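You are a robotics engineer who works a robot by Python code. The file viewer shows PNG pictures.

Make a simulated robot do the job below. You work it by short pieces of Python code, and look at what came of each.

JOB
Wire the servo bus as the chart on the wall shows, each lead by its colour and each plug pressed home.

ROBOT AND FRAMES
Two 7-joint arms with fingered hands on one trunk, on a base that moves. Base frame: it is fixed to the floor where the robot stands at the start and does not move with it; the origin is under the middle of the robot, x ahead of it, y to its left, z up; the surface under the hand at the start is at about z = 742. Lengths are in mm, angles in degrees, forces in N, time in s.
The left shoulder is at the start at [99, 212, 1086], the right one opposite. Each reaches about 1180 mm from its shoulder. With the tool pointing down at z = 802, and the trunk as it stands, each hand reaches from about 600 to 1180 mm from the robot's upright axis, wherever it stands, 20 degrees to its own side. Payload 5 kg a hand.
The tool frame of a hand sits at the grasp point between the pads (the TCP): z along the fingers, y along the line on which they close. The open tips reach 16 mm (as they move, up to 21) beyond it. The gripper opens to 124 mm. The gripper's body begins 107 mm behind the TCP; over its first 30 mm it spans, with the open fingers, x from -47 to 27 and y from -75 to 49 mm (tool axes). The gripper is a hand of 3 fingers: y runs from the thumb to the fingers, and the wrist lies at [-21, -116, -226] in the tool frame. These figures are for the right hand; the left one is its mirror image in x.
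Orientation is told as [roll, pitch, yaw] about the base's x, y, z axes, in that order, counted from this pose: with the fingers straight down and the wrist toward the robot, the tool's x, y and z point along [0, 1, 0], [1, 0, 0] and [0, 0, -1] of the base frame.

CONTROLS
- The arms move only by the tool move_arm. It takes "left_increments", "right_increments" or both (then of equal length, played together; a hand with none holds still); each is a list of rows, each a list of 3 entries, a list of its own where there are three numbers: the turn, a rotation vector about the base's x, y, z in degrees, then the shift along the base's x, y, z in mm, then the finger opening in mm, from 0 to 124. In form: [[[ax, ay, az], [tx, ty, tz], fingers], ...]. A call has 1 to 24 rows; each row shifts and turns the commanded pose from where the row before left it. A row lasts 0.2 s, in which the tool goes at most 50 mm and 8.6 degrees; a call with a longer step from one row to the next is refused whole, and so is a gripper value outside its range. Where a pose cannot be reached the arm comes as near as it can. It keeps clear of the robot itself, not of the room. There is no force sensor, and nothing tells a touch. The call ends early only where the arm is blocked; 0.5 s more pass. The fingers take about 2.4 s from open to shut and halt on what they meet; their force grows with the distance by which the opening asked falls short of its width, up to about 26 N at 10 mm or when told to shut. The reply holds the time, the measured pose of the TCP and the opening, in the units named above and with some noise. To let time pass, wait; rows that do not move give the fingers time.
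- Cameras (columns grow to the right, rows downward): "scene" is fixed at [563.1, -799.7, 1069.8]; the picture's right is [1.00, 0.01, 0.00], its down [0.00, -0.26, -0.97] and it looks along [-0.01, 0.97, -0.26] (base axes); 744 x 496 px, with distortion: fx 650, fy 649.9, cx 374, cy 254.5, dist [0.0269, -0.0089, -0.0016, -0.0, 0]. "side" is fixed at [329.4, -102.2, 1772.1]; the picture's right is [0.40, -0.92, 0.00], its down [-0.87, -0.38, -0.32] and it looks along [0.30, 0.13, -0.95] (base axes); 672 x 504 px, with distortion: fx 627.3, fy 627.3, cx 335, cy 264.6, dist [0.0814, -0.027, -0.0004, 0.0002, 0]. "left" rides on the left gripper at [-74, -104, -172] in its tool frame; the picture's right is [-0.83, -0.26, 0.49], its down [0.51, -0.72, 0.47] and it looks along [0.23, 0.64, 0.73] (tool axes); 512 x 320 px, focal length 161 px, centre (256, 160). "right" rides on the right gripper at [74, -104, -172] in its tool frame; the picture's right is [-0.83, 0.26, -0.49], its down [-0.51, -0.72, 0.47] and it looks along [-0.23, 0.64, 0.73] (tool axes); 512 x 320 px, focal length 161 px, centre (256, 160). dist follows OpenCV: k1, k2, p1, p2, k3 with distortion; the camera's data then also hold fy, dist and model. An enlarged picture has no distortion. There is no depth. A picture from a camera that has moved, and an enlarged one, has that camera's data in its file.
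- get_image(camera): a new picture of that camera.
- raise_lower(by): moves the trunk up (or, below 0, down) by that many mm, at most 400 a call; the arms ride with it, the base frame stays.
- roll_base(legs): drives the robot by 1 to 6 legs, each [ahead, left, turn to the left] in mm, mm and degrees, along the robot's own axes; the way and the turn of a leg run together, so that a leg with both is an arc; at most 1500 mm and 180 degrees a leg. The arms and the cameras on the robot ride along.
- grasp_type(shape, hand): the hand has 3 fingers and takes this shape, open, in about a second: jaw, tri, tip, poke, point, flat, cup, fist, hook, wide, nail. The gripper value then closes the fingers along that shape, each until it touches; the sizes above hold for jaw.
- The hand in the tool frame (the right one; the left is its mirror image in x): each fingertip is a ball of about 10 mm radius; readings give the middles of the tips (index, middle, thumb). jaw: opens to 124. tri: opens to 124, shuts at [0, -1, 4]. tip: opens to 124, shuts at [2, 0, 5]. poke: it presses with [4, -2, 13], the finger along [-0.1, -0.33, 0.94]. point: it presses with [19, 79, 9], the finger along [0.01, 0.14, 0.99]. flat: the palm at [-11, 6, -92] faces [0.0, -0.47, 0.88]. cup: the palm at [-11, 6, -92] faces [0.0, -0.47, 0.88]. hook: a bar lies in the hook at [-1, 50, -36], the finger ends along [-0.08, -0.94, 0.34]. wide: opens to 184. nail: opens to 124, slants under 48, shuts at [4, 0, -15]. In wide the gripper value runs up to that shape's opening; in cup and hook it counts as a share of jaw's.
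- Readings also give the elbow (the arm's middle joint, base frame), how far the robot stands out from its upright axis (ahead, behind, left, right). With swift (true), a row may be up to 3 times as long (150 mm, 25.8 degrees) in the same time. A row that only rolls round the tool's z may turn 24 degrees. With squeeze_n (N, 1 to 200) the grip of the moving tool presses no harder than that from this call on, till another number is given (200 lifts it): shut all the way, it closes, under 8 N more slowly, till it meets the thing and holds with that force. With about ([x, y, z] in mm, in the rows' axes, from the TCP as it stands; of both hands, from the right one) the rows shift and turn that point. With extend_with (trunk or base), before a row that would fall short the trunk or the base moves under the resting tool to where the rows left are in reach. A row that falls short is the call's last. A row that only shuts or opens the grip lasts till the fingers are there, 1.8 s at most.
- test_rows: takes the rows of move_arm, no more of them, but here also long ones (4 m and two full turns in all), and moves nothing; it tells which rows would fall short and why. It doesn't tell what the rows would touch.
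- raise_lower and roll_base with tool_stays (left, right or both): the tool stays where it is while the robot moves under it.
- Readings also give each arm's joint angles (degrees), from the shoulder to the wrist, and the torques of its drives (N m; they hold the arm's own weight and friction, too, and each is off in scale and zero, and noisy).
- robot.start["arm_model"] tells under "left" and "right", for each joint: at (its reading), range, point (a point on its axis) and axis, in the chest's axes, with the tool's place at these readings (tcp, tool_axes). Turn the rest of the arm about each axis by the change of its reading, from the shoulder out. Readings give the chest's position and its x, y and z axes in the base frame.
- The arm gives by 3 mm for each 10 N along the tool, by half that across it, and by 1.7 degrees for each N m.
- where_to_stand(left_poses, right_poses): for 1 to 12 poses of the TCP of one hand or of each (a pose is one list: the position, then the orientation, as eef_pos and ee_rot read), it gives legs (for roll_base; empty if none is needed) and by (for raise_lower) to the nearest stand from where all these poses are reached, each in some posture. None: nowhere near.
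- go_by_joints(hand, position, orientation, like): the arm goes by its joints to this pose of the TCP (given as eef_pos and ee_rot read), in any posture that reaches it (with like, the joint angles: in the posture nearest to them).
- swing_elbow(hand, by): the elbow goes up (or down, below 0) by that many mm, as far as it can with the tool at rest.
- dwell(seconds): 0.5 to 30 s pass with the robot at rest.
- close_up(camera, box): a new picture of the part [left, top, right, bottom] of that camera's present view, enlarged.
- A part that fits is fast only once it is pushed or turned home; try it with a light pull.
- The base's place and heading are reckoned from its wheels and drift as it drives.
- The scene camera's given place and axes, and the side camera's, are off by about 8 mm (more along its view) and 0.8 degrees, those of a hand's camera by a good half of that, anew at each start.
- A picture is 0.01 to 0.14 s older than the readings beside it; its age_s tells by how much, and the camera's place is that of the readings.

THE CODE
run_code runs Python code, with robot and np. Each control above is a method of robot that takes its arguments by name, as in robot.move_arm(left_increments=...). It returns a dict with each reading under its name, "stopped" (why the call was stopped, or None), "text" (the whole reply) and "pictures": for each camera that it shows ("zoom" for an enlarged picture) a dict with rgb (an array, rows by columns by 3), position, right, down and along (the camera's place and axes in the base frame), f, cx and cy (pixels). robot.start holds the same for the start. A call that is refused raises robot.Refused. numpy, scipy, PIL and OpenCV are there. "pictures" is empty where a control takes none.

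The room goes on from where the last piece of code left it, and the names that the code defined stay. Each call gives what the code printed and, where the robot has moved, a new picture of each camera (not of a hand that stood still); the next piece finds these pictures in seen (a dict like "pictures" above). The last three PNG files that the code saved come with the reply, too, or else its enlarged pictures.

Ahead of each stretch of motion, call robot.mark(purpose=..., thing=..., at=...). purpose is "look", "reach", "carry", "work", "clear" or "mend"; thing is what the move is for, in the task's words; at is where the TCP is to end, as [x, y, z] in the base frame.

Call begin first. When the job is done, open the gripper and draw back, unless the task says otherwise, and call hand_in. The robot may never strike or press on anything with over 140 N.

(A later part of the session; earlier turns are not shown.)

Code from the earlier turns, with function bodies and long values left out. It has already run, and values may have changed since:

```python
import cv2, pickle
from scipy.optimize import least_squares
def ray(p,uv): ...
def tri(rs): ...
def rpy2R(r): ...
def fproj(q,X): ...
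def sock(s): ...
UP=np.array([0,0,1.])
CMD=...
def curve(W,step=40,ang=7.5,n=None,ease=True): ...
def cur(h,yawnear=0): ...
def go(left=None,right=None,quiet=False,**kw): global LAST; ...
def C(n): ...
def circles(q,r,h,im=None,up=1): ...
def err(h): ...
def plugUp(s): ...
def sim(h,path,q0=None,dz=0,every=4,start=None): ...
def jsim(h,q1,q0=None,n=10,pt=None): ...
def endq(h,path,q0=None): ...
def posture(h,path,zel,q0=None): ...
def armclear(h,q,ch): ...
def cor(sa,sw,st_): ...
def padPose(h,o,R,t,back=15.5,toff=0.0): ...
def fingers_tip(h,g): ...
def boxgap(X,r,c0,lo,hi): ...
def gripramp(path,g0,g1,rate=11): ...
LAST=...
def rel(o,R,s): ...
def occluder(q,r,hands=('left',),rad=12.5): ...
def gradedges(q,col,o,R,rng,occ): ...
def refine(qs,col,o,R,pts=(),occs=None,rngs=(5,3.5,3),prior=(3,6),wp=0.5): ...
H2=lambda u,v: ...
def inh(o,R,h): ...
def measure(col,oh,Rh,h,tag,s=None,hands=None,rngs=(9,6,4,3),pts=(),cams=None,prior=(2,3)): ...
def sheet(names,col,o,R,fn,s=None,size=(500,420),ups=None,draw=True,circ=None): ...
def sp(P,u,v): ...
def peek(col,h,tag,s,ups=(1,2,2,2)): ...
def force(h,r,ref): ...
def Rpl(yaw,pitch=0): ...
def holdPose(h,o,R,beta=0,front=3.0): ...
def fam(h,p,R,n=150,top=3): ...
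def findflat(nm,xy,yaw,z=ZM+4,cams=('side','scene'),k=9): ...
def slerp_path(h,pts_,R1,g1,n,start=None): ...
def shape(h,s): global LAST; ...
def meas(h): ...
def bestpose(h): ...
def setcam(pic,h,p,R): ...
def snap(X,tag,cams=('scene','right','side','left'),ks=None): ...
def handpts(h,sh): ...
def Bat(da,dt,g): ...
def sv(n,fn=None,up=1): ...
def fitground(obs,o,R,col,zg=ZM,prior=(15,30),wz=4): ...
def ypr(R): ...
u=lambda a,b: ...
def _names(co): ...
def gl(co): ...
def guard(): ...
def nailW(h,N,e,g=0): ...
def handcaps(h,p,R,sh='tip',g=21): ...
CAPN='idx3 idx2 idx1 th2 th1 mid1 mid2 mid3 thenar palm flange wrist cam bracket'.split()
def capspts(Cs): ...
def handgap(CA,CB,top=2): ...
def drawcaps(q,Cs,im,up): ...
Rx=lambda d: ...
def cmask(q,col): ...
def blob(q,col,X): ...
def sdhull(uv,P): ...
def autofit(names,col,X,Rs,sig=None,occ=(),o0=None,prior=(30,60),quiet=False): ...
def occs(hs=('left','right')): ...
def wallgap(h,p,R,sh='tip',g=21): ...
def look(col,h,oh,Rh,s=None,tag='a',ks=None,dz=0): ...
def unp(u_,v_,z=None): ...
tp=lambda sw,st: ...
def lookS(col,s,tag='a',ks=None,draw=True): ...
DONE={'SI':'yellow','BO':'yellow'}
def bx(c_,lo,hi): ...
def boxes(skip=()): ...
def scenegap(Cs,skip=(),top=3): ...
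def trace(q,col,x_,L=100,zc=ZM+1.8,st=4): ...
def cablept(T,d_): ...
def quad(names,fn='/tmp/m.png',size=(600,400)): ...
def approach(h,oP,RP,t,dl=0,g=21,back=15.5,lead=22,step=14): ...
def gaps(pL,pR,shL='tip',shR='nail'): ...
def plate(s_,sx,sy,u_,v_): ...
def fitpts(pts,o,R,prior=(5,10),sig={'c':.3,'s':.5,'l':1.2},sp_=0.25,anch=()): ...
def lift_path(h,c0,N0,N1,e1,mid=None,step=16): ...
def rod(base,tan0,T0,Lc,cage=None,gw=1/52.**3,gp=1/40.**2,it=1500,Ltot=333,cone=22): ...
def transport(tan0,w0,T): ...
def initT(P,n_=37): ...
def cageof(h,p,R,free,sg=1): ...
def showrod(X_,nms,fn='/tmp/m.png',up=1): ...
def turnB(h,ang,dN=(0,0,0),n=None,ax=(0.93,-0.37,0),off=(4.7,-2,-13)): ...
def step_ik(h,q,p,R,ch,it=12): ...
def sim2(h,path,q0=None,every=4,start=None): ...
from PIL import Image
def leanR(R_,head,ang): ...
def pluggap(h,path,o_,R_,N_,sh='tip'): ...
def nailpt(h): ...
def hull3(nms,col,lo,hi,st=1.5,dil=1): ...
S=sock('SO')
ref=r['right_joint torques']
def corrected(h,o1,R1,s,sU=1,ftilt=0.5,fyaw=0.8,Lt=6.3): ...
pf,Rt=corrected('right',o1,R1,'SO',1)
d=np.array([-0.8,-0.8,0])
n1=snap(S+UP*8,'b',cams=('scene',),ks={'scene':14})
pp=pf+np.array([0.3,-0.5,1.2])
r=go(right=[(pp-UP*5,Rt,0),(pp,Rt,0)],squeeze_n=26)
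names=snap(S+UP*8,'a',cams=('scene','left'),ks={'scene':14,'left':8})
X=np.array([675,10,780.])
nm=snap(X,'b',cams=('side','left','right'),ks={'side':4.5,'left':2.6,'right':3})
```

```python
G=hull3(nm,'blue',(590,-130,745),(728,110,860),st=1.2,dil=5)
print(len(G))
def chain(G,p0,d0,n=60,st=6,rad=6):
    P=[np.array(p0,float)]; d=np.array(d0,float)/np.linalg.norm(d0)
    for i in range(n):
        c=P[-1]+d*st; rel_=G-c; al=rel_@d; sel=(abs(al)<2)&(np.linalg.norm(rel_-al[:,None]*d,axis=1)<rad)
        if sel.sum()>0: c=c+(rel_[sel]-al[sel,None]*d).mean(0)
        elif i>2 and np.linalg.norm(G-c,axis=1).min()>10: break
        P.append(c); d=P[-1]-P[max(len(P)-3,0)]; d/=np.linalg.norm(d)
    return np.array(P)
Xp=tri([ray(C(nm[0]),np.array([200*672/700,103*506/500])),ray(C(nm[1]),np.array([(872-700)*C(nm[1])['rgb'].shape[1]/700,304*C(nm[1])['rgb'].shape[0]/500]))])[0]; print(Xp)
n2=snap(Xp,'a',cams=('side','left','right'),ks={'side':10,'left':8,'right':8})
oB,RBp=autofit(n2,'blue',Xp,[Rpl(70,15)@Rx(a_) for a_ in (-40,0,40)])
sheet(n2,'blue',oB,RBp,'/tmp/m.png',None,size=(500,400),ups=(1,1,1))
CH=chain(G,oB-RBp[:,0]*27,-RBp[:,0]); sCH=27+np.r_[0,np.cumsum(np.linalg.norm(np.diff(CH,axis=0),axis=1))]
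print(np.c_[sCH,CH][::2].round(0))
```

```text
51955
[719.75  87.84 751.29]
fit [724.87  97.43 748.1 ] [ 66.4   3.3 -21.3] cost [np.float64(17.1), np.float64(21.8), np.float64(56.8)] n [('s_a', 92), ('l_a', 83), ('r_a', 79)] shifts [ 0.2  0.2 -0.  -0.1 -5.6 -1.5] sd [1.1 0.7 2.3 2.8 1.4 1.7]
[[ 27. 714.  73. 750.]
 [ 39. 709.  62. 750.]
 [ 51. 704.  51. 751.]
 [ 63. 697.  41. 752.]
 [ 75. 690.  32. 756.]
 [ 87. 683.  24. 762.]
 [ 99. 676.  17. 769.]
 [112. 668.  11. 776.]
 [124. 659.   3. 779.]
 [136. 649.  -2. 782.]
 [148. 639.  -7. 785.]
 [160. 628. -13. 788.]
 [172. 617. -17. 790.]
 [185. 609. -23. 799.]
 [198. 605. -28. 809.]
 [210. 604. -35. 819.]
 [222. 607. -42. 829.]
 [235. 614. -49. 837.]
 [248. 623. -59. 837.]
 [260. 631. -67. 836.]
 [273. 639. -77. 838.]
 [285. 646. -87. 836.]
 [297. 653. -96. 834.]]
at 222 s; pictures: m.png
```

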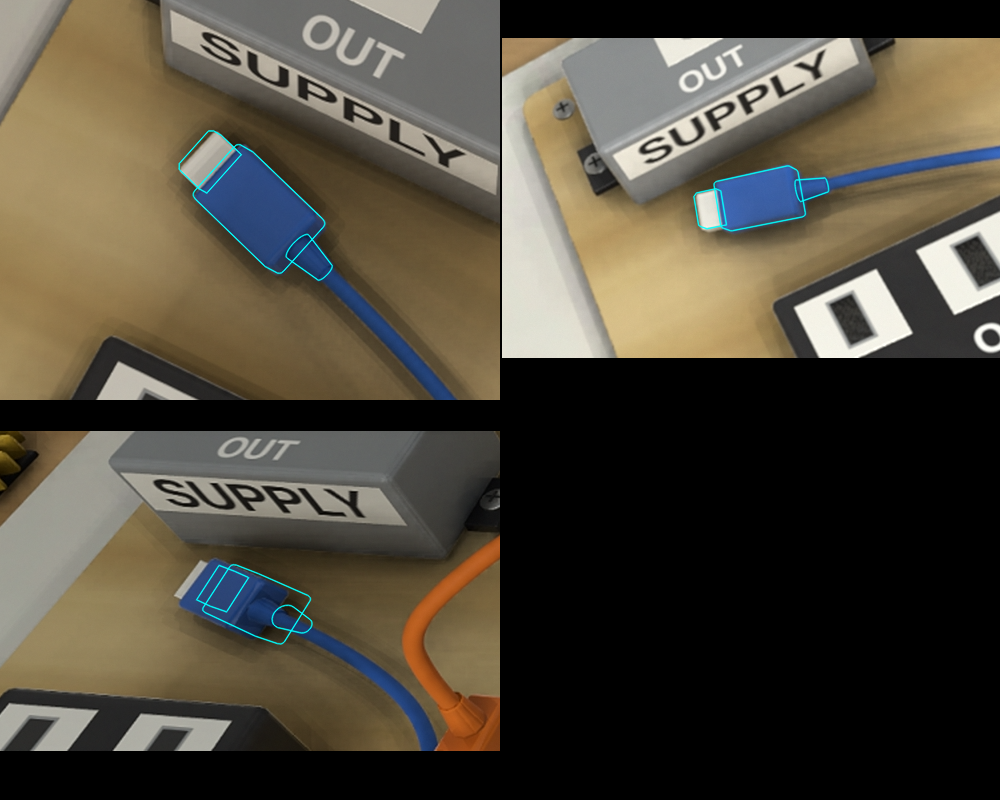

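```python
nm=snap(np.array([690,-30,800.]),'b',cams=('side','left','right'),ks={'side':3.5,'left':2.2,'right':2.4})
Go=hull3(nm,'orange',(640,-140,775),(800,10,850),st=1.2,dil=4)
CO=chain(Go,sock('BI')+UP*29,UP,n=50,st=5); print(CO[::2].round(0).tolist())
Gy=hull3(nm,'yellow',(540,-80,770),(680,-20,850),st=1.2,dil=4)
CY=chain(Gy,sock('BO')+UP*29,UP,n=25,st=5); print(CY[::2].round(0).tolist())
print(CAPN); print([(n_,np.round(c_[0],0).tolist(),np.round(c_[1],0).tolist(),c_[2]) for n_,c_ in zip(CAPN,handcaps('right',np.zeros(3),np.eye(3),'nail',14))])
print([(n_,np.round(c_[0],0).tolist(),np.round(c_[1],0).tolist(),c_[2]) for n_,c_ in zip(CAPN,handcaps('right',np.zeros(3),np.eye(3),'tip',14))])
```

```text
[[658.0, -15.0, 807.0], [658.0, -14.0, 817.0], [659.0, -17.0, 827.0], [661.0, -24.0, 835.0], [667.0, -32.0, 839.0], [674.0, -40.0, 837.0], [680.0, -45.0, 830.0], [686.0, -49.0, 823.0], [692.0, -55.0, 817.0], [699.0, -61.0, 814.0], [706.0, -68.0, 810.0], [713.0, -74.0, 806.0], [720.0, -78.0, 801.0], [727.0, -83.0, 795.0], [733.0, -87.0, 788.0], [737.0, -93.0, 781.0], [742.0, -101.0, 776.0], [745.0, -110.0, 774.0]]
[[656.0, -43.0, 807.0], [654.0, -42.0, 817.0], [650.0, -44.0, 826.0], [641.0, -49.0, 831.0], [632.0, -54.0, 832.0], [622.0, -56.0, 829.0], [613.0, -57.0, 825.0], [605.0, -59.0, 819.0], [597.0, -61.0, 814.0], [590.0, -64.0, 806.0]]
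['idx3', 'idx2', 'idx1', 'th2', 'th1', 'mid1', 'mid2', 'mid3', 'thenar', 'palm', 'flange', 'wrist', 'cam', 'bracket']
[('idx3', [5.0, 14.0, -13.0], [5.0, 34.0, -15.0], 10.5), ('idx2', [5.0, 34.0, -15.0], [6.0, 53.0, -38.0], 13), ('idx1', [6.0, 53.0, -38.0], [8.0, 42.0, -85.0], 14), ('th2', [3.0, -17.0, -16.0], [2.0, -41.0, -23.0], 11), ('th1', [2.0, -41.0, -23.0], [2.0, -46.0, -62.0], 14.5), ('mid1', [-17.0, 42.0, -88.0], [-16.0, 48.0, -36.0], 14), ('mid2', [-16.0, 48.0, -36.0], [-14.0, 15.0, -38.0], 13), ('mid3', [-14.0, 15.0, -38.0], [-13.0, -5.0, -57.0], 10), ('thenar', [2.0, -42.0, -62.0], [5.0, -42.0, -100.0], 22), ('palm', [-6.0, 28.0, -100.0], [-15.0, -55.0, -145.0], 27), ('flange', [-21.0, -78.0, -170.0], [-21.0, -90.0, -188.0], 42), ('wrist', [-21.0, -116.0, -226.0], [-21.0, -116.0, -227.0], 62), ('cam', [78.0, -114.0, -183.0], [78.0, -114.0, -184.0], 17), ('bracket', [10.0, -92.0, -185.0], [70.0, -110.0, -182.0], 8)]
[('idx3', [2.0, 15.0, 5.0], [3.0, 26.0, -14.0], 10), ('idx2', [3.0, 26.0, -14.0], [5.0, 46.0, -36.0], 13), ('idx1', [5.0, 46.0, -36.0], [8.0, 42.0, -85.0], 14), ('th2', [0.0, -18.0, 3.0], [0.0, -32.0, -22.0], 11), ('th1', [0.0, -32.0, -22.0], [2.0, -40.0, -62.0], 14.5), ('mid1', [-17.0, 42.0, -88.0], [-16.0, 48.0, -36.0], 14), ('mid2', [-16.0, 48.0, -36.0], [-14.0, 15.0, -38.0], 13), ('mid3', [-14.0, 15.0, -38.0], [-13.0, -5.0, -57.0], 10), ('thenar', [2.0, -42.0, -62.0], [5.0, -42.0, -100.0], 22), ('palm', [-6.0, 28.0, -100.0], [-15.0, -55.0, -145.0], 27), ('flange', [-21.0, -78.0, -170.0], [-21.0, -90.0, -188.0], 42), ('wrist', [-21.0, -116.0, -226.0], [-21.0, -116.0, -227.0], 62), ('cam', [78.0, -114.0, -183.0], [78.0, -114.0, -184.0], 17), ('bracket', [10.0, -92.0, -185.0], [70.0, -110.0, -182.0], 8)]
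at 222 s; pictures: 1183_zoom.png, 1185_zoom.png, 1187_zoom.png
```

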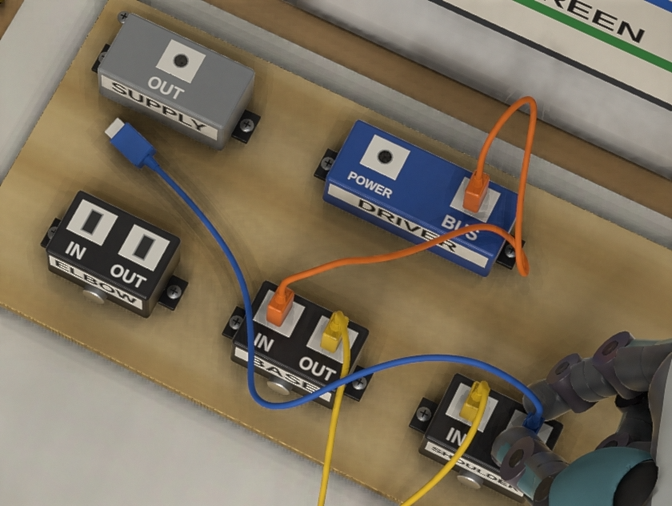

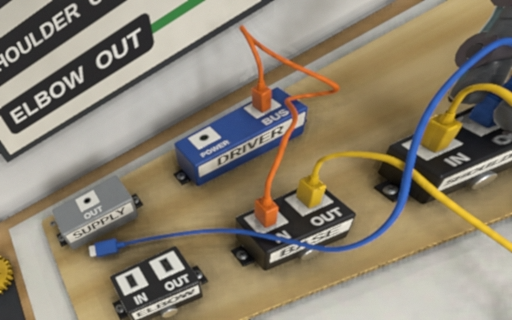

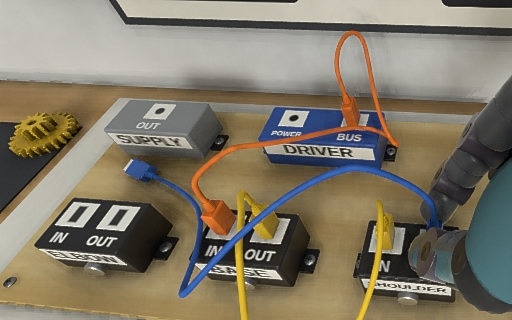

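```python
p0=np.array([648.4,-146.0,798.0]); u_=np.array([0,-0.42,0.91])
R2_=rpy2R([24,0,-16]); pe=p0+u_*55+[0,5,30]
robot.mark(purpose='clear',thing='blue plug in SHOULDER OUT',at=pe.tolist())
r=go(right=[(p0,Rt,22),(p0+u_*8,Rt,22),(p0+u_*24,Rt,22),(p0+u_*45+[0,0,8],rpy2R([29,0,-14]),22),(pe,R2_,22)])
nm=snap(np.array([675,0,790.]),'b',cams=('side','left','right','scene'),ks={'side':3.6,'left':2.3,'right':2.4,'scene':4}); quad(nm,size=(700,500))
```

```text
right t 223.8 [ 648.8 -164.1  879.6] [24.2, -0.1, -15.9] err [0.4  0.   1.55] [ 0.16 -0.15  0.1 ] w 23.1 [[2.3, 21.3, 5.7], [-13.6, -5.5, -58.6], [1.2, -22.4, 2.2]]
   q [110.9, 63.3, -105.2, 129.0, 30.8, -56.2, 110.9] elbow [315.5, -624.0, 1192.5] tq [27.45, 2.35, 15.41, 5.62, -1.09, 0.17, 0.05]
at 224 s; pictures: scene, right, side, m.png
```

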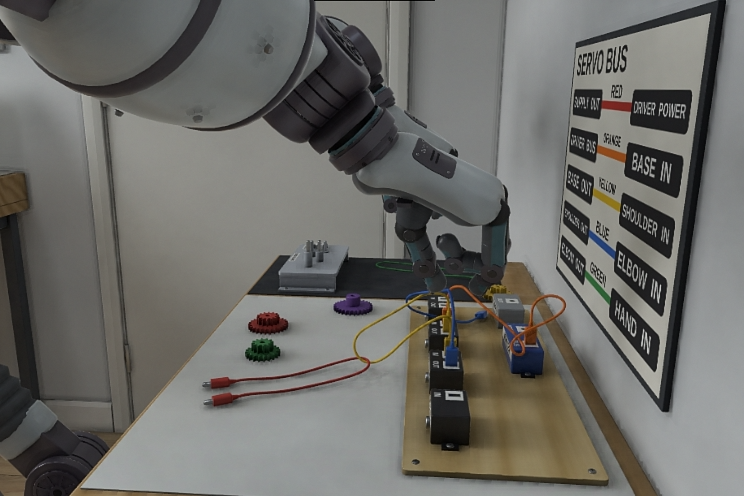

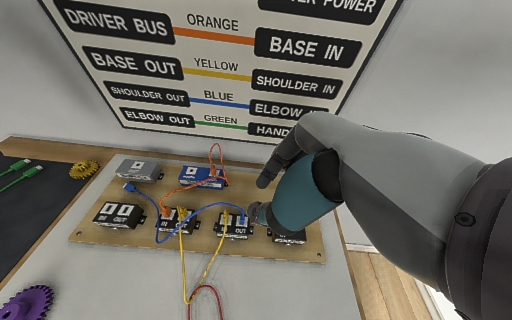

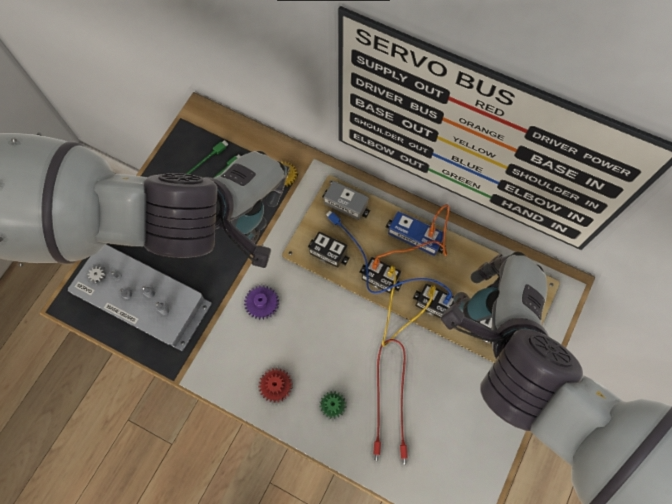

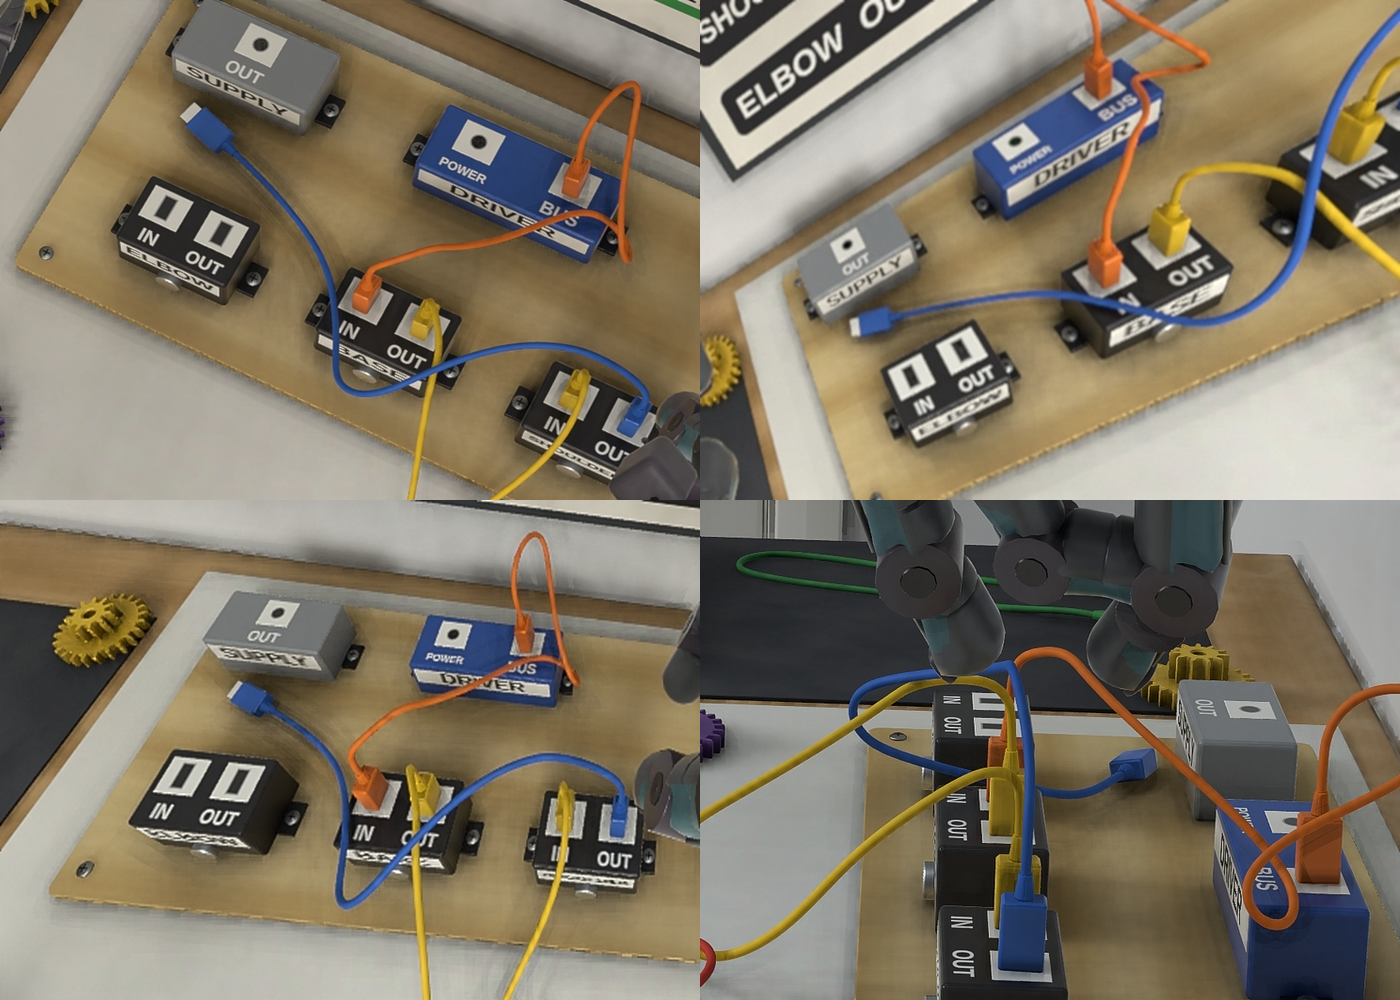

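```python
from scipy import ndimage as ndi
def skel(q,col):
    m=cmask(q,col).astype(np.uint8); m=cv2.morphologyEx(m,cv2.MORPH_CLOSE,np.ones((3,3),np.uint8)); D=cv2.GaussianBlur(cv2.distanceTransform(m,cv2.DIST_L2,5),(0,0),1.0)
    lap=-cv2.Laplacian(D,cv2.CV_32F,ksize=3); sk=(lap>1.2)&(m>0)&(D>0.8)
    sk&=lap>=0.75*cv2.dilate(lap,np.ones((3,3),np.uint8))
    return ndi.distance_transform_edt(~sk)
def fitcable(nms,col,P0,fix=(),sig={'c':.3,'s':.5,'l':2.5,'r':2.5},sm=1.2,draw=None):
    Q=[C(n_) for n_ in nms]; Ds=[skel(q,col) for q in Q]; P0=np.array(P0,float); n=len(P0); sg=np.repeat([sig[n_[0]] for n_ in nms],2)
    def f(x_,fs):
        P=x_[:3*n].reshape(n,3); r_=[]
        for i,(q,D) in enumerate(zip(Q,Ds)):
            s_=q['f']/((P-q['position'])@q['along']); uv=fproj(q,P)+x_[3*n+2*i:3*n+2*i+2]*s_[:,None]
            d=ndi.map_coordinates(D,[uv[:,1],uv[:,0]],order=1,mode='constant',cval=200)/s_; r_.append(np.sqrt(np.log1p((d/fs)**2)+1e-9)*1.5)
        L=np.linalg.norm(np.diff(P,axis=0),axis=1)
        return np.r_[np.concatenate(r_),(np.diff(P,3,axis=0)*sm).ravel(),(L-L.mean())*.5,x_[3*n:]/sg,(P-P0).ravel()/15,np.concatenate([(P[i]-X_)*2 for i,X_ in fix]) if fix else []]
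    x_=np.r_[P0.ravel(),np.zeros(2*len(Q))]
    for fs in (4,1.2): x_=least_squares(f,x_,args=(fs,),max_nfev=25,diff_step=None,x_scale=1.0,jac='3-point').x
    P=x_[:3*n].reshape(n,3); print('shifts',x_[3*n:].round(1))
    if draw:
        ims=[]
        for i,q in enumerate(Q):
            im=q['rgb'].copy(); s_=q['f']/((P-q['position'])@q['along'])
            for uv in fproj(q,P)+x_[3*n+2*i:3*n+2*i+2]*s_[:,None]: cv2.circle(im,tuple(np.round(uv).astype(int)),2,(255,0,255),-1)
            ims.append(np.array(Image.fromarray(im).resize((700,480))))
        if len(ims)%2: ims.append(ims[0]*0)
        Image.fromarray(np.vstack([np.hstack(ims[i:i+2]) for i in range(0,len(ims),2)])).save(draw)
    return P
def resamp(P,st=8):
    s=np.r_[0,np.cumsum(np.linalg.norm(np.diff(P,axis=0),axis=1))]; u=np.linspace(0,s[-1],int(round(s[-1]/st))+1); return np.c_[[np.interp(u,s,P[:,i]) for i in range(3)]].T
P0=resamp(np.vstack([CH,[[655,-112,836],[653,-130,828],[650,-141,815],sock('SO')+UP*27]]))
CB_=fitcable(nm,'blue',P0,fix=[(-1,sock('SO')+UP*27)],draw='/tmp/m.png')
sCB=27+np.r_[0,np.cumsum(np.linalg.norm(np.diff(CB_,axis=0),axis=1))]; print(np.c_[sCB,CB_].round(0).tolist())
```

```text
shifts [ 0.4 -0.1 -0.4  1.2  0.  -0.3 -0.2 -0. ]
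[[27.0, 713.0, 75.0, 756.0], [35.0, 710.0, 68.0, 756.0], [43.0, 706.0, 61.0, 757.0], [51.0, 702.0, 53.0, 758.0], [60.0, 698.0, 46.0, 759.0], [69.0, 693.0, 39.0, 761.0], [77.0, 689.0, 32.0, 763.0], [85.0, 684.0, 26.0, 765.0], [93.0, 680.0, 21.0, 768.0], [100.0, 675.0, 15.0, 770.0], [107.0, 670.0, 11.0, 773.0], [114.0, 665.0, 7.0, 775.0], [122.0, 659.0, 3.0, 778.0], [129.0, 653.0, -1.0, 780.0], [137.0, 647.0, -4.0, 783.0], [144.0, 641.0, -7.0, 785.0], [152.0, 634.0, -10.0, 787.0], [159.0, 627.0, -13.0, 790.0], [167.0, 621.0, -15.0, 793.0], [174.0, 615.0, -18.0, 797.0], [181.0, 611.0, -21.0, 801.0], [188.0, 607.0, -25.0, 805.0], [195.0, 605.0, -30.0, 810.0], [202.0, 605.0, -35.0, 815.0], [209.0, 607.0, -40.0, 820.0], [216.0, 610.0, -45.0, 825.0], [224.0, 614.0, -50.0, 828.0], [231.0, 619.0, -55.0, 831.0], [239.0, 624.0, -60.0, 833.0], [247.0, 629.0, -66.0, 835.0], [255.0, 634.0, -72.0, 838.0], [263.0, 638.0, -78.0, 840.0], [272.0, 642.0, -85.0, 842.0], [280.0, 646.0, -93.0, 843.0], [288.0, 649.0, -100.0, 843.0], [296.0, 651.0, -108.0, 842.0], [304.0, 652.0, -115.0, 840.0], [312.0, 652.0, -123.0, 836.0], [320.0, 652.0, -130.0, 832.0], [328.0, 651.0, -136.0, 827.0], [336.0, 651.0, -140.0, 821.0], [344.0, 650.0, -143.0, 813.0], [352.0, 649.0, -143.0, 805.0]]
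at 224 s; pictures: m.png
```

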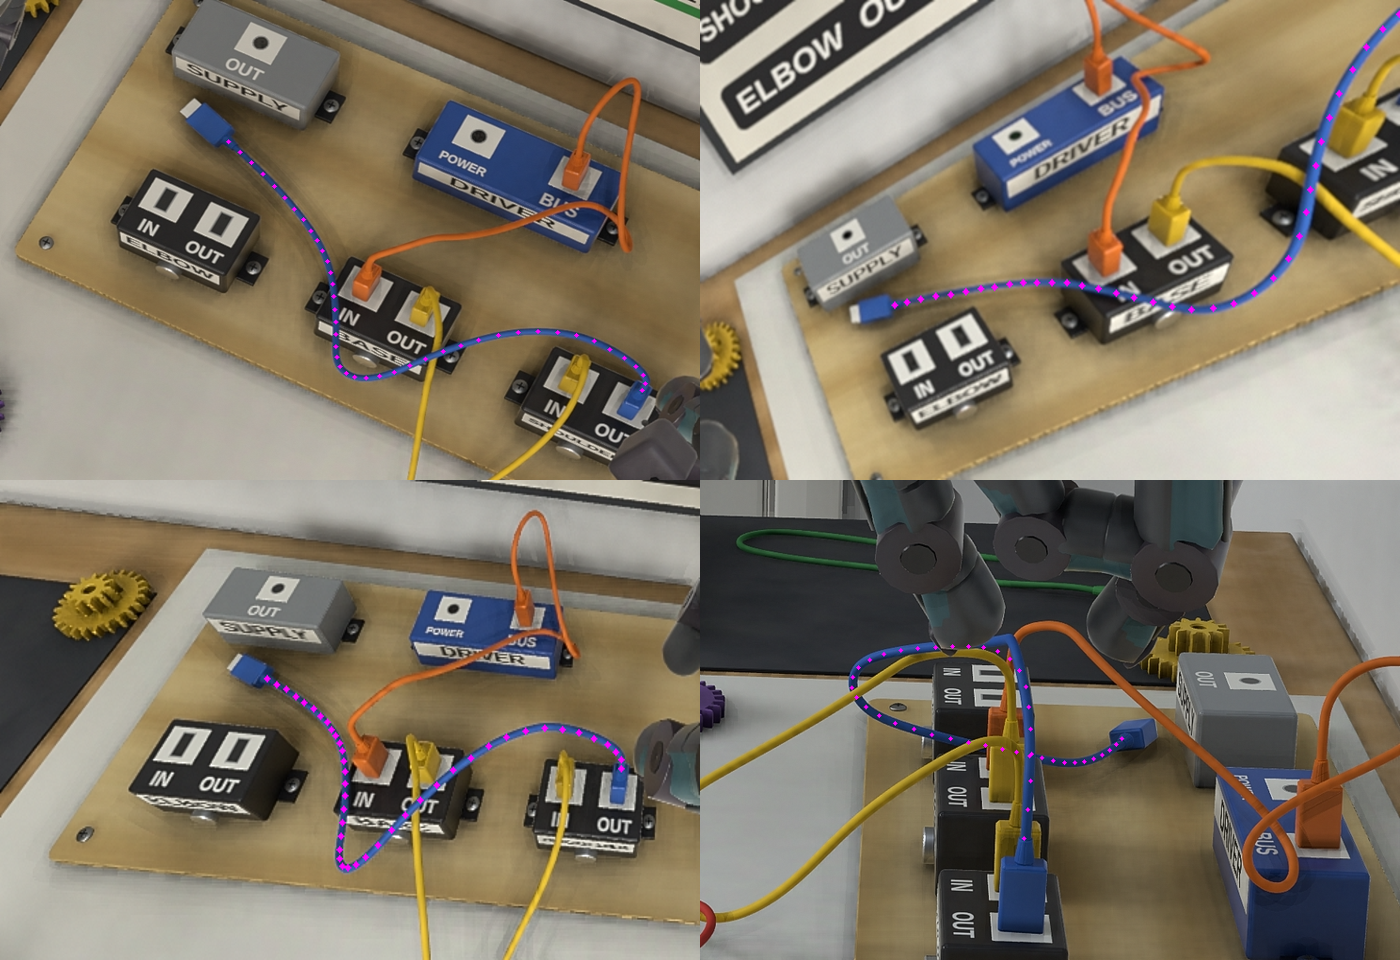

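```python
CO=fitcable(nm,'orange',resamp(np.vstack([sock('BI')+UP*27,CO[1:]]),8),fix=[(0,sock('BI')+UP*27)])
CY=fitcable(nm,'yellow',resamp(np.vstack([sock('BO')+UP*27,CY[1:]]),8),fix=[(0,sock('BO')+UP*27)])
print(CO.round(0).tolist()); print(CY.round(0).tolist())
LEADS={'orange':resamp(CO,3),'yellowBO':resamp(CY,3)}
def leadgap(Cs,leads):
    P,r1,I=capspts(Cs); out=[]
    for n_,L in leads.items():
        d=np.linalg.norm(P[:,None]-L[None],axis=2).min(1)-r1-1.8; j=d.argmin(); out.append((round(d[j]),n_,CAPN[I[j]]))
    return sorted(out)
def cabat(P,s0,s):
    u=s0+np.r_[0,np.cumsum(np.linalg.norm(np.diff(P,axis=0),axis=1))]; f=lambda v:np.array([np.interp(v,u,P[:,i]) for i in range(3)]); d=f(s-8)-f(s+8); return f(s),d/np.linalg.norm(d)
def airPose(h,X,e,zt=-9):
    Rt=rpy2R(e); return X-Rt@np.array([4.1*(1 if h=='right' else -1),-1.5,zt]),Rt
res=[]
for s_ in (72,80,88,96,104,112,150,160,170):
    X,d=cabat(CB_,27,s_); best=[]
    for yaw in range(-90,1,15):
      for ro in (-15,0,15,30):
        for pi_ in (-30,-20,-10,0,10,20,30):
            p,Rt=airPose('right',X,[ro,pi_,yaw]); mis=np.degrees(np.arcsin(abs(d@Rt[:,1]))); inc=np.degrees(np.arcsin(d@Rt[:,2]))
            if mis>22 or abs(inc)>40: continue
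            Cs=handcaps('right',p,Rt,'nail',12); g_=sorted(scenegap(Cs,top=2)+leadgap(Cs,LEADS))
            best.append((g_[0][0],yaw,ro,pi_,round(mis),round(inc),g_[:2]))
    best.sort(key=lambda z_:-z_[0]); print(s_,X.round(0),d.round(2)); [print('    ',b_) for b_ in best[:3]]
```

```text
shifts [ 0.2 -0.1 -0.8  1.9 -0.5  0.1 -0.1 -0. ]
shifts [ 0.2 -0.1 -0.2  1.3  0.3  2.6  0.  -0. ]
[[658.0, -15.0, 805.0], [658.0, -15.0, 813.0], [659.0, -16.0, 819.0], [661.0, -19.0, 825.0], [664.0, -23.0, 829.0], [667.0, -28.0, 832.0], [671.0, -33.0, 833.0], [675.0, -38.0, 832.0], [679.0, -44.0, 830.0], [683.0, -49.0, 826.0], [688.0, -53.0, 823.0], [693.0, -58.0, 819.0], [698.0, -62.0, 815.0], [703.0, -66.0, 811.0], [709.0, -70.0, 808.0], [715.0, -73.0, 803.0], [720.0, -77.0, 799.0], [726.0, -81.0, 795.0], [730.0, -85.0, 791.0], [734.0, -90.0, 787.0], [736.0, -95.0, 783.0], [737.0, -100.0, 780.0], [735.0, -105.0, 778.0], [732.0, -110.0, 776.0]]
[[656.0, -43.0, 805.0], [656.0, -43.0, 814.0], [654.0, -44.0, 820.0], [650.0, -47.0, 825.0], [645.0, -50.0, 828.0], [639.0, -53.0, 830.0], [632.0, -55.0, 830.0], [625.0, -57.0, 829.0], [618.0, -58.0, 827.0], [611.0, -60.0, 823.0], [604.0, -61.0, 819.0], [598.0, -63.0, 815.0], [591.0, -64.0, 811.0], [585.0, -66.0, 807.0]]
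72 [692.  36. 761.] [ 0.54  0.81 -0.23]
     (-7, 0, 0, -30, 21, 28, [(-7, 'E', 'thenar'), (-7, 'board', 'th1')])
     (-9, -15, 0, 20, 22, 6, [(-9, 'E', 'th2'), (-4, 'board', 'idx2')])
     (-10, -30, -15, 20, 8, -4, [(-10, 'E', 'th2'), (-9, 'drv', 'mid1')])
80 [687.  30. 763.] [ 0.57  0.77 -0.28]
     (-5, 0, 0, -30, 21, 32, [(-5, 'board', 'th1'), (1, 'E', 'thenar')])
     (-6, -15, 15, -30, 10, 40, [(-6, 'E', 'th1'), (-6, 'board', 'th1')])
     (-6, -15, 15, -20, 14, 37, [(-6, 'E', 'th1'), (1, 'board', 'th1')])
88 [682.  24. 766.] [ 0.6   0.73 -0.33]
     (0, -15, 15, -10, 19, 37, [(0, 'E', 'th1'), (2, 'bBI', 'mid3')])
     (-2, 0, -15, -30, 21, 22, [(-2, 'board', 'th1'), (-1, 'E', 'thenar')])
     (-2, 0, 0, -30, 21, 36, [(-2, 'board', 'th1'), (6, 'B', 'thenar')])
96 [678.  18. 769.] [ 0.64  0.68 -0.36]
     (3, -15, 0, -10, 22, 25, [(3, 'E', 'th1'), (7, 'pBI', 'mid3')])
     (2, -15, 0, -20, 17, 29, [(2, 'E', 'th1'), (4, 'pBI', 'mid2')])
     (0, -15, 0, -30, 12, 32, [(0, 'board', 'th1'), (2, 'E', 'th1')])
104 [672.  13. 772.] [ 0.68  0.64 -0.37]
     (3, -15, -15, -20, 20, 17, [(3, 'E', 'th1'), (6, 'pBI', 'mid2')])
     (2, -15, -15, -30, 14, 20, [(2, 'E', 'th1'), (3, 'board', 'th1')])
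     (0, -45, -15, 10, 5, 6, [(0, 'drv', 'idx1'), (1, 'E', 'th1')])
112 [667.   8. 775.] [ 0.73  0.58 -0.36]
     (-1, -30, -15, -10, 16, 10, [(-1, 'B', 'idx3'), (-1, 'bBI', 'mid2')])
     (-1, -30, -15, 0, 20, 7, [(-1, 'B', 'idx3'), (2, 'pBI', 'mid2')])
     (-1, -15, -15, -30, 17, 22, [(-1, 'bBI', 'mid2'), (-1, 'orange', 'mid2')])
150 [635.  -9. 787.] [ 0.87  0.37 -0.33]
     (-4, -75, 0, -30, 17, 13, [(-4, 'yellowBO', 'idx2'), (-1, 'B', 'th2')])
     (-5, -75, -15, -30, 17, -2, [(-5, 'yellowBO', 'idx2'), (-2, 'bBO', 'idx2')])
     (-5, -75, 15, -30, 17, 27, [(-5, 'yellowBO', 'mid1'), (-1, 'B', 'th2')])
160 [627. -13. 790.] [ 0.85  0.35 -0.39]
     (-2, -45, -15, -30, 6, 16, [(-2, 'orange', 'idx2'), (0, 'bBO', 'idx2')])
     (-3, -75, -15, 10, 3, 9, [(-3, 'pBO', 'idx2'), (-3, 'yellowBO', 'mid1')])
     (-3, -75, 0, -30, 17, 16, [(-3, 'yellowBO', 'idx2'), (6, 'B', 'th2')])
170 [618. -16. 795.] [ 0.78  0.39 -0.48]
     (2, -30, -15, -30, 10, 26, [(2, 'orange', 'idx2'), (5, 'yellowBO', 'idx2')])
     (1, -45, -15, -30, 0, 19, [(1, 'yellowBO', 'idx2'), (5, 'bBO', 'idx2')])
     (-1, -45, 0, -30, 0, 34, [(-1, 'yellowBO', 'mid1'), (6, 'bBO', 'idx2')])
at 224 s; pictures: none, as the robot has not moved
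```

```python
def tipPose(h,X,e):
    Rt=rpy2R(e); return X-Rt@np.array([1.0*(1 if h=='right' else -1),-1.0,3.0]),Rt
for s_ in (72,80,88,96,104):
    X,d=cabat(CB_,27,s_); best=[]
    for yaw in range(-75,1,15):
      for ro in (-15,0,15,30):
        for pi_ in (-30,-20,-10,0,10,20):
            p,Rt=tipPose('right',X,[ro,pi_,yaw]); mis=np.degrees(np.arcsin(abs(d@Rt[:,1]))); inc=np.degrees(np.arcsin(d@Rt[:,2]))
            if mis>20 or abs(inc)>45: continue
            Cs=handcaps('right',p,Rt,'tip',14); g_=sorted(scenegap(Cs,top=2)+leadgap(Cs,LEADS))
            best.append((g_[0][0],yaw,ro,pi_,round(mis),round(inc),g_[:3]))
    best.sort(key=lambda z_:-z_[0]); print(s_,X.round(0),d.round(2)); [print('    ',b_) for b_ in best[:4]]
```

```text
72 [692.  36. 761.] [ 0.54  0.81 -0.23]
     (-7, -60, 15, 20, 19, 35, [(-7, 'E', 'th2'), (-7, 'orange', 'mid1'), (-2, 'board', 'idx3')])
     (-7, -45, -15, 20, 6, 1, [(-7, 'drv', 'mid1'), (-6, 'E', 'th2'), (44, 'orange', 'mid2')])
     (-7, -45, 0, 20, 6, 16, [(-7, 'E', 'th2'), (-7, 'drv', 'mid1'), (32, 'orange', 'mid1')])
     (-8, -60, 0, 20, 19, 21, [(-8, 'drv', 'idx1'), (-4, 'E', 'th2'), (15, 'orange', 'mid1')])
80 [687.  30. 763.] [ 0.57  0.77 -0.28]
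     (-2, -15, 15, -10, 17, 34, [(-2, 'E', 'th2'), (3, 'board', 'th2'), (10, 'orange', 'mid3')])
     (-3, -15, 15, -20, 14, 37, [(-3, 'E', 'th1'), (0, 'board', 'th2'), (11, 'orange', 'mid3')])
     (-4, -15, 15, -30, 10, 40, [(-4, 'E', 'th1'), (-3, 'board', 'th2'), (12, 'orange', 'mid3')])
     (-6, -30, 15, 10, 9, 30, [(-6, 'E', 'th2'), (-2, 'drv', 'mid1'), (14, 'orange', 'mid3')])
88 [682.  24. 766.] [ 0.6   0.73 -0.33]
     (3, -15, 15, -10, 19, 37, [(3, 'orange', 'mid3'), (4, 'E', 'th2'), (5, 'bBI', 'mid3')])
     (2, -15, 15, -20, 15, 41, [(2, 'board', 'th2'), (3, 'E', 'th1'), (4, 'orange', 'mid3')])
     (0, -30, 15, 0, 9, 34, [(0, 'E', 'th2'), (6, 'bBI', 'mid3'), (6, 'orange', 'mid3')])
     (0, -30, 15, 10, 12, 32, [(0, 'E', 'th2'), (2, 'drv', 'mid1'), (6, 'orange', 'mid3')])
96 [678.  18. 769.] [ 0.64  0.68 -0.36]
     (5, -30, 0, 10, 16, 18, [(5, 'E', 'th2'), (7, 'board', 'idx3'), (15, 'orange', 'mid3')])
     (3, -30, -15, 10, 16, 4, [(3, 'E', 'th2'), (7, 'board', 'idx3'), (27, 'orange', 'mid2')])
     (3, -30, 0, 0, 12, 21, [(3, 'E', 'th2'), (10, 'board', 'idx3'), (13, 'orange', 'mid3')])
     (3, -15, 0, -20, 17, 29, [(3, 'E', 'th1'), (5, 'board', 'th2'), (10, 'orange', 'mid2')])
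104 [672.  13. 772.] [ 0.68  0.64 -0.37]
     (6, -30, -15, 0, 16, 7, [(6, 'B', 'idx3'), (6, 'E', 'th2'), (16, 'orange', 'mid2')])
     (6, -30, -15, 10, 19, 4, [(6, 'B', 'idx3'), (9, 'E', 'th2'), (20, 'orange', 'mid2')])
     (6, -30, 0, 0, 16, 22, [(6, 'B', 'idx3'), (6, 'bBI', 'mid2'), (6, 'orange', 'mid3')])
     (6, -30, 0, 10, 19, 18, [(6, 'B', 'idx3'), (8, 'orange', 'mid3'), (10, 'board', 'idx3')])
at 224 s; pictures: none, as the robot has not moved
```

```python
best=[]
for s_ in (92,96,100):
    X,d=cabat(CB_,27,s_)
    for yaw in (-22,-18,-14,-10,-6):
      for ro in (-10,-5,0,5,10):
        for pi_ in (-20,-15,-10,-5,0):
            p,Rt=airPose('right',X,[ro,pi_,yaw]); mis=np.degrees(np.arcsin(abs(d@Rt[:,1])))
            if mis>28: continue
            g_=[]
            for dz in (0,20,40):
                Cs=handcaps('right',p+[0,dz*.1,dz],Rt,'nail',16); g_+=scenegap(Cs,top=2)+leadgap(Cs,LEADS)
            g_=sorted(g_); best.append((g_[0][0]+0.2*g_[1][0]+0.2*g_[2][0],s_,yaw,ro,pi_,round(mis),g_[:4]))
best.sort(key=lambda z_:-z_[0]); [print(b_) for b_ in best[:10]];
```

```text
(10.0, 100, -10, -10, -10, 27, [(6, 'E', 'th1'), (8, 'B', 'th1'), (12, 'orange', 'mid3'), (13, 'E', 'th1')])
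(9.6, 100, -10, -10, -15, 25, [(6, 'E', 'th1'), (8, 'B', 'th1'), (10, 'E', 'th1'), (11, 'orange', 'mid3')])
(9.4, 96, -6, -5, -15, 27, [(6, 'B', 'th1'), (7, 'E', 'th1'), (10, 'E', 'th1'), (10, 'orange', 'mid3')])
(9.2, 92, -6, 0, -15, 26, [(6, 'E', 'th1'), (8, 'B', 'th1'), (8, 'E', 'th1'), (9, 'orange', 'mid3')])
(9.2, 100, -10, -5, -10, 27, [(6, 'B', 'th1'), (8, 'E', 'th1'), (8, 'orange', 'mid3'), (14, 'E', 'th1')])
(9.0, 96, -10, -5, -10, 26, [(5, 'E', 'th1'), (9, 'B', 'th1'), (11, 'E', 'th1'), (12, 'orange', 'mid3')])
(9.0, 96, -6, -5, -20, 24, [(6, 'B', 'th1'), (7, 'E', 'th1'), (8, 'E', 'th1'), (10, 'orange', 'mid3')])
(9.0, 100, -6, -10, -15, 28, [(5, 'B', 'th1'), (9, 'E', 'th1'), (11, 'orange', 'mid3'), (12, 'B', 'th1')])
(8.8, 96, -10, 0, -15, 24, [(6, 'E', 'th1'), (7, 'bBI', 'mid3'), (7, 'orange', 'mid3'), (9, 'E', 'th1')])
(8.8, 96, -10, 0, -10, 26, [(6, 'E', 'th1'), (7, 'bBI', 'mid3'), (7, 'orange', 'mid3'), (11, 'E', 'th1')])
at 224 s; pictures: none, as the robot has not moved
```

```python
X,d=cabat(CB_,27,95); eS=np.array([-4,-12,-9.]); pS,RS=airPose('right',X,eS,zt=-9.5); print(X,pS)
LEADS['blue']=resamp(CB_[18:],3)
cR=cur('right'); cR[6]=124
W=[cR,[660,-70,895,12,-5,-13,60],[*(pS+[-1,3,95]),0,-10,-10,16],[*(pS+[0,3,35]),*eS,16],[*(pS+[0,1,12]),*eS,16]]
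pr=gripramp(curve(W,step=27,ang=6),124,16)+[(pS+UP*3,RS,16),(pS,RS,16)]; print([round(p_[2]) for p_ in pr])
cL=cur('left'); pl=gripramp([tuple(CMD['left'])]*len(pr),124,21)
q_=sim2('right',pr); print(gaps(pl,pr,'tip','nail'))
for p_ in pr: Cs=handcaps('right',*p_[:2],'nail',p_[2]); print(p_[0].round(0),sorted(scenegap(Cs,top=1)+leadgap(Cs,LEADS))[:2])
N1=np.array([672,22,872.]); head=85
eB=np.array([48,0,head-90.]); lp=lift_path('right',np.r_[pS,eS,0],X,N1,eB); sim2('right',lp,q0=q_)
for p_ in lp: Cs=handcaps('right',*p_[:2],'nail',10); print(p_[0].round(0),sorted(scenegap(Cs,top=1)+leadgap(Cs,{k_:LEADS[k_] for k_ in ('orange','yellowBO')}))[:2])
print(gaps([CMD['left']],lp,'tip','nail'))
```

```text
[678.15  18.96 768.37] [680.74  13.74 759.7 ]
[113, 102, 91, 80, 69, 58, 47, 36, 25, 16, 16, 16, 16, 16]
0 [ 650. -150.  884.] [ 112.   61. -105.  130.   31.  -60.  111.] elb [ 336. -612. 1196.] (238, 254) 0.0
4 [664. -50. 893.] [ 115.   42. -106.  126.   33.  -79.  111.] elb [ 454. -503. 1203.] (250, 231) 0.0
8 [680.  17. 834.] [ 112.   26. -110.  116.   29.  -89.  111.] elb [ 517. -389. 1178.] (187, 205) 0.0
12 [681.  14. 763.] [ 108.   23. -114.  112.   24.  -88.  113.] elb [ 517. -372. 1139.] (120, 207) 0.0
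13 [681.  14. 760.] [ 108.   23. -115.  111.   23.  -88.  113.] elb [ 517. -371. 1137.] (117, 207) 0.0
right worst (table, wall) [117 205] miss 0.0 joint step 5
[171, 137, 103, 68, 34, 5, -4, -11, -18, -7, 12, 21, 24, 25]
[ 650. -150.  884.] [(67, 'wall', 'idx1'), (79, 'blue', 'th2')]
[ 652. -125.  891.] [(70, 'wall', 'idx1'), (71, 'blue', 'th2')]
[ 655. -100.  894.] [(64, 'blue', 'th2'), (72, 'wall', 'idx1')]
[659. -75. 895.] [(61, 'blue', 'th2'), (67, 'yellowBO', 'th2')]
[664. -50. 893.] [(61, 'blue', 'th2'), (64, 'yellowBO', 'th2')]
[669. -26. 886.] [(64, 'orange', 'th2'), (65, 'blue', 'th2')]
[674.  -3. 876.] [(57, 'orange', 'th2'), (69, 'blue', 'th1')]
[679.  16. 860.] [(51, 'orange', 'th2'), (62, 'bBI', 'th2')]
[680.  17. 834.] [(35, 'orange', 'th2'), (42, 'bBI', 'th2')]
[681.  17. 809.] [(26, 'orange', 'mid2'), (28, 'bBI', 'th2')]
[681.  16. 783.] [(11, 'E', 'th1'), (18, 'orange', 'mid3')]
[681.  15. 772.] [(6, 'E', 'th1'), (13, 'orange', 'mid3')]
[681.  14. 763.] [(5, 'E', 'th1'), (11, 'orange', 'mid3')]
[681.  14. 760.] [(5, 'E', 'th1'), (11, 'orange', 'mid3')]
0 [681.  14. 767.] [ 108.   24. -114.  112.   24.  -88.  113.] elb [ 517. -373. 1141.] (123, 207) 0.0
4 [679.  15. 811.] [ 111.   27. -112.  116.   26.  -86.  112.] elb [ 511. -398. 1164.] (166, 209) 0.0
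8 [676.  18. 851.] [ 109.   40. -106.  121.   22.  -64.  117.] elb [ 458. -491. 1160.] (189, 223) 0.0
12 [674.  22. 866.] [ 100.   48. -100.  120.   16.  -40.  127.] elb [ 400. -547. 1122.] (157, 225) 0.0
13 [674.  22. 866.] [ 99.  49. -98. 120.  14. -37. 128.] elb [ 394. -550. 1116.] (150, 224) 0.0
right worst (table, wall) [123 206] miss 0.0 joint step 6
[681.  14. 767.] [(6, 'E', 'th1'), (12, 'orange', 'mid3')]
[681.  14. 774.] [(8, 'E', 'th1'), (13, 'orange', 'mid3')]
[680.  14. 782.] [(13, 'E', 'th1'), (15, 'orange', 'mid3')]
[680.  14. 797.] [(18, 'orange', 'mid2'), (23, 'bBI', 'th2')]
[679.  15. 811.] [(23, 'orange', 'mid2'), (26, 'bBI', 'th2')]
[678.  16. 825.] [(28, 'orange', 'th2'), (34, 'bBI', 'th2')]
[678.  17. 836.] [(33, 'orange', 'th2'), (42, 'bBI', 'th2')]
[677.  17. 845.] [(37, 'orange', 'th2'), (48, 'bBI', 'th2')]
[676.  18. 851.] [(41, 'orange', 'mid2'), (54, 'bBI', 'th2')]
[676.  19. 856.] [(42, 'orange', 'mid2'), (58, 'bBI', 'th2')]
[675.  20. 861.] [(43, 'orange', 'mid2'), (62, 'bBI', 'th2')]
[674.  21. 864.] [(42, 'orange', 'mid2'), (61, 'yellowBO', 'mid2')]
[674.  22. 866.] [(40, 'orange', 'mid2'), (59, 'yellowBO', 'mid2')]
[674.  22. 866.] [(39, 'orange', 'mid2'), (58, 'yellowBO', 'mid2')]
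[23, 21, 15, 6, 5, 18, 17, 14, 25, 42, 61, 80, 100, 108]
at 224 s; pictures: none, as the robot has not moved
```

```python
cL=cur('left'); cL[6]=124
pl=gripramp(curve([cL,[650,205,878,-10,0,0,21]],n=6),124,21); pl=gripramp(pl+[pl[-1]]*(len(pr)-6),124,21)
g1=gaps(pl,pr,'tip','nail'); print(g1,gaps([pl[-1]],lp,'tip','nail')); assert min(g1)>25
robot.mark(purpose='reach',thing='blue lead',at=pS.tolist())
shape('right','nail'); shape('left','tip')
r=go(left=pl[:-3],right=pr[:-3],squeeze_n=5)
nm=snap(X+UP*12,'a',cams=('scene','right','left','side'),ks={'scene':9,'right':5,'left':6,'side':7})
ims=[]
for n_ in nm:
    q=C(n_); im=circles(q,LAST,'right',q['rgb'].copy(),1) if False else q['rgb'].copy()
    for X_ in CB_[2:16]: cv2.circle(im,tuple(np.round(fproj(q,X_)[0]).astype(int)),2,(255,255,0),-1)
    cv2.circle(im,tuple(np.round(fproj(q,X)[0]).astype(int)),4,(255,0,0),1)
    ims.append(np.array(Image.fromarray(im).resize((700,467))))
Image.fromarray(np.vstack([np.hstack(ims[:2]),np.hstack(ims[2:])])).save('/tmp/m.png')
```

```text
[179, 159, 138, 116, 95, 70, 44, 34, 56, 61, 65, 67, 70, 71] [69, 68, 68, 72, 76, 67, 68, 79, 95, 113, 132, 151, 167, 167]
left t 228.4 [650.7 206.  877.8] [-10.0, 0.0, -0.2] err [ 0.7  1.  -0.2] [-0.  -0.  -0.2] w 24.3 [[-2.0, 20.4, 4.0], [13.6, -4.6, -57.0], [-0.5, -21.5, 3.5]]
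   q [96.2, 65.5, -83.3, 126.1, 43.3, -60.8, 73.8] elbow [287.8, 634.0, 1147.0] tq [26.18, 5.41, 18.59, 0.36, -0.75, 0.36, -0.6]
right t 228.4 [681.1  15.2 781.4] [-3.9, -12.2, -9.0] err [ 0.36 -0.85 -1.74] [ 0.07 -0.21  0.02] w 22.1 [[5.0, 18.6, -15.2], [-13.2, -4.5, -57.5], [3.4, -23.7, -16.8]]
   q [110.0, 23.6, -113.9, 113.1, 25.3, -88.6, 112.5] elbow [516.9, -372.5, 1151.7] tq [36.62, 0.61, 14.91, 4.83, -1.31, -0.88, 0.16]
at 228 s; pictures: scene, right, left, side, m.png
```

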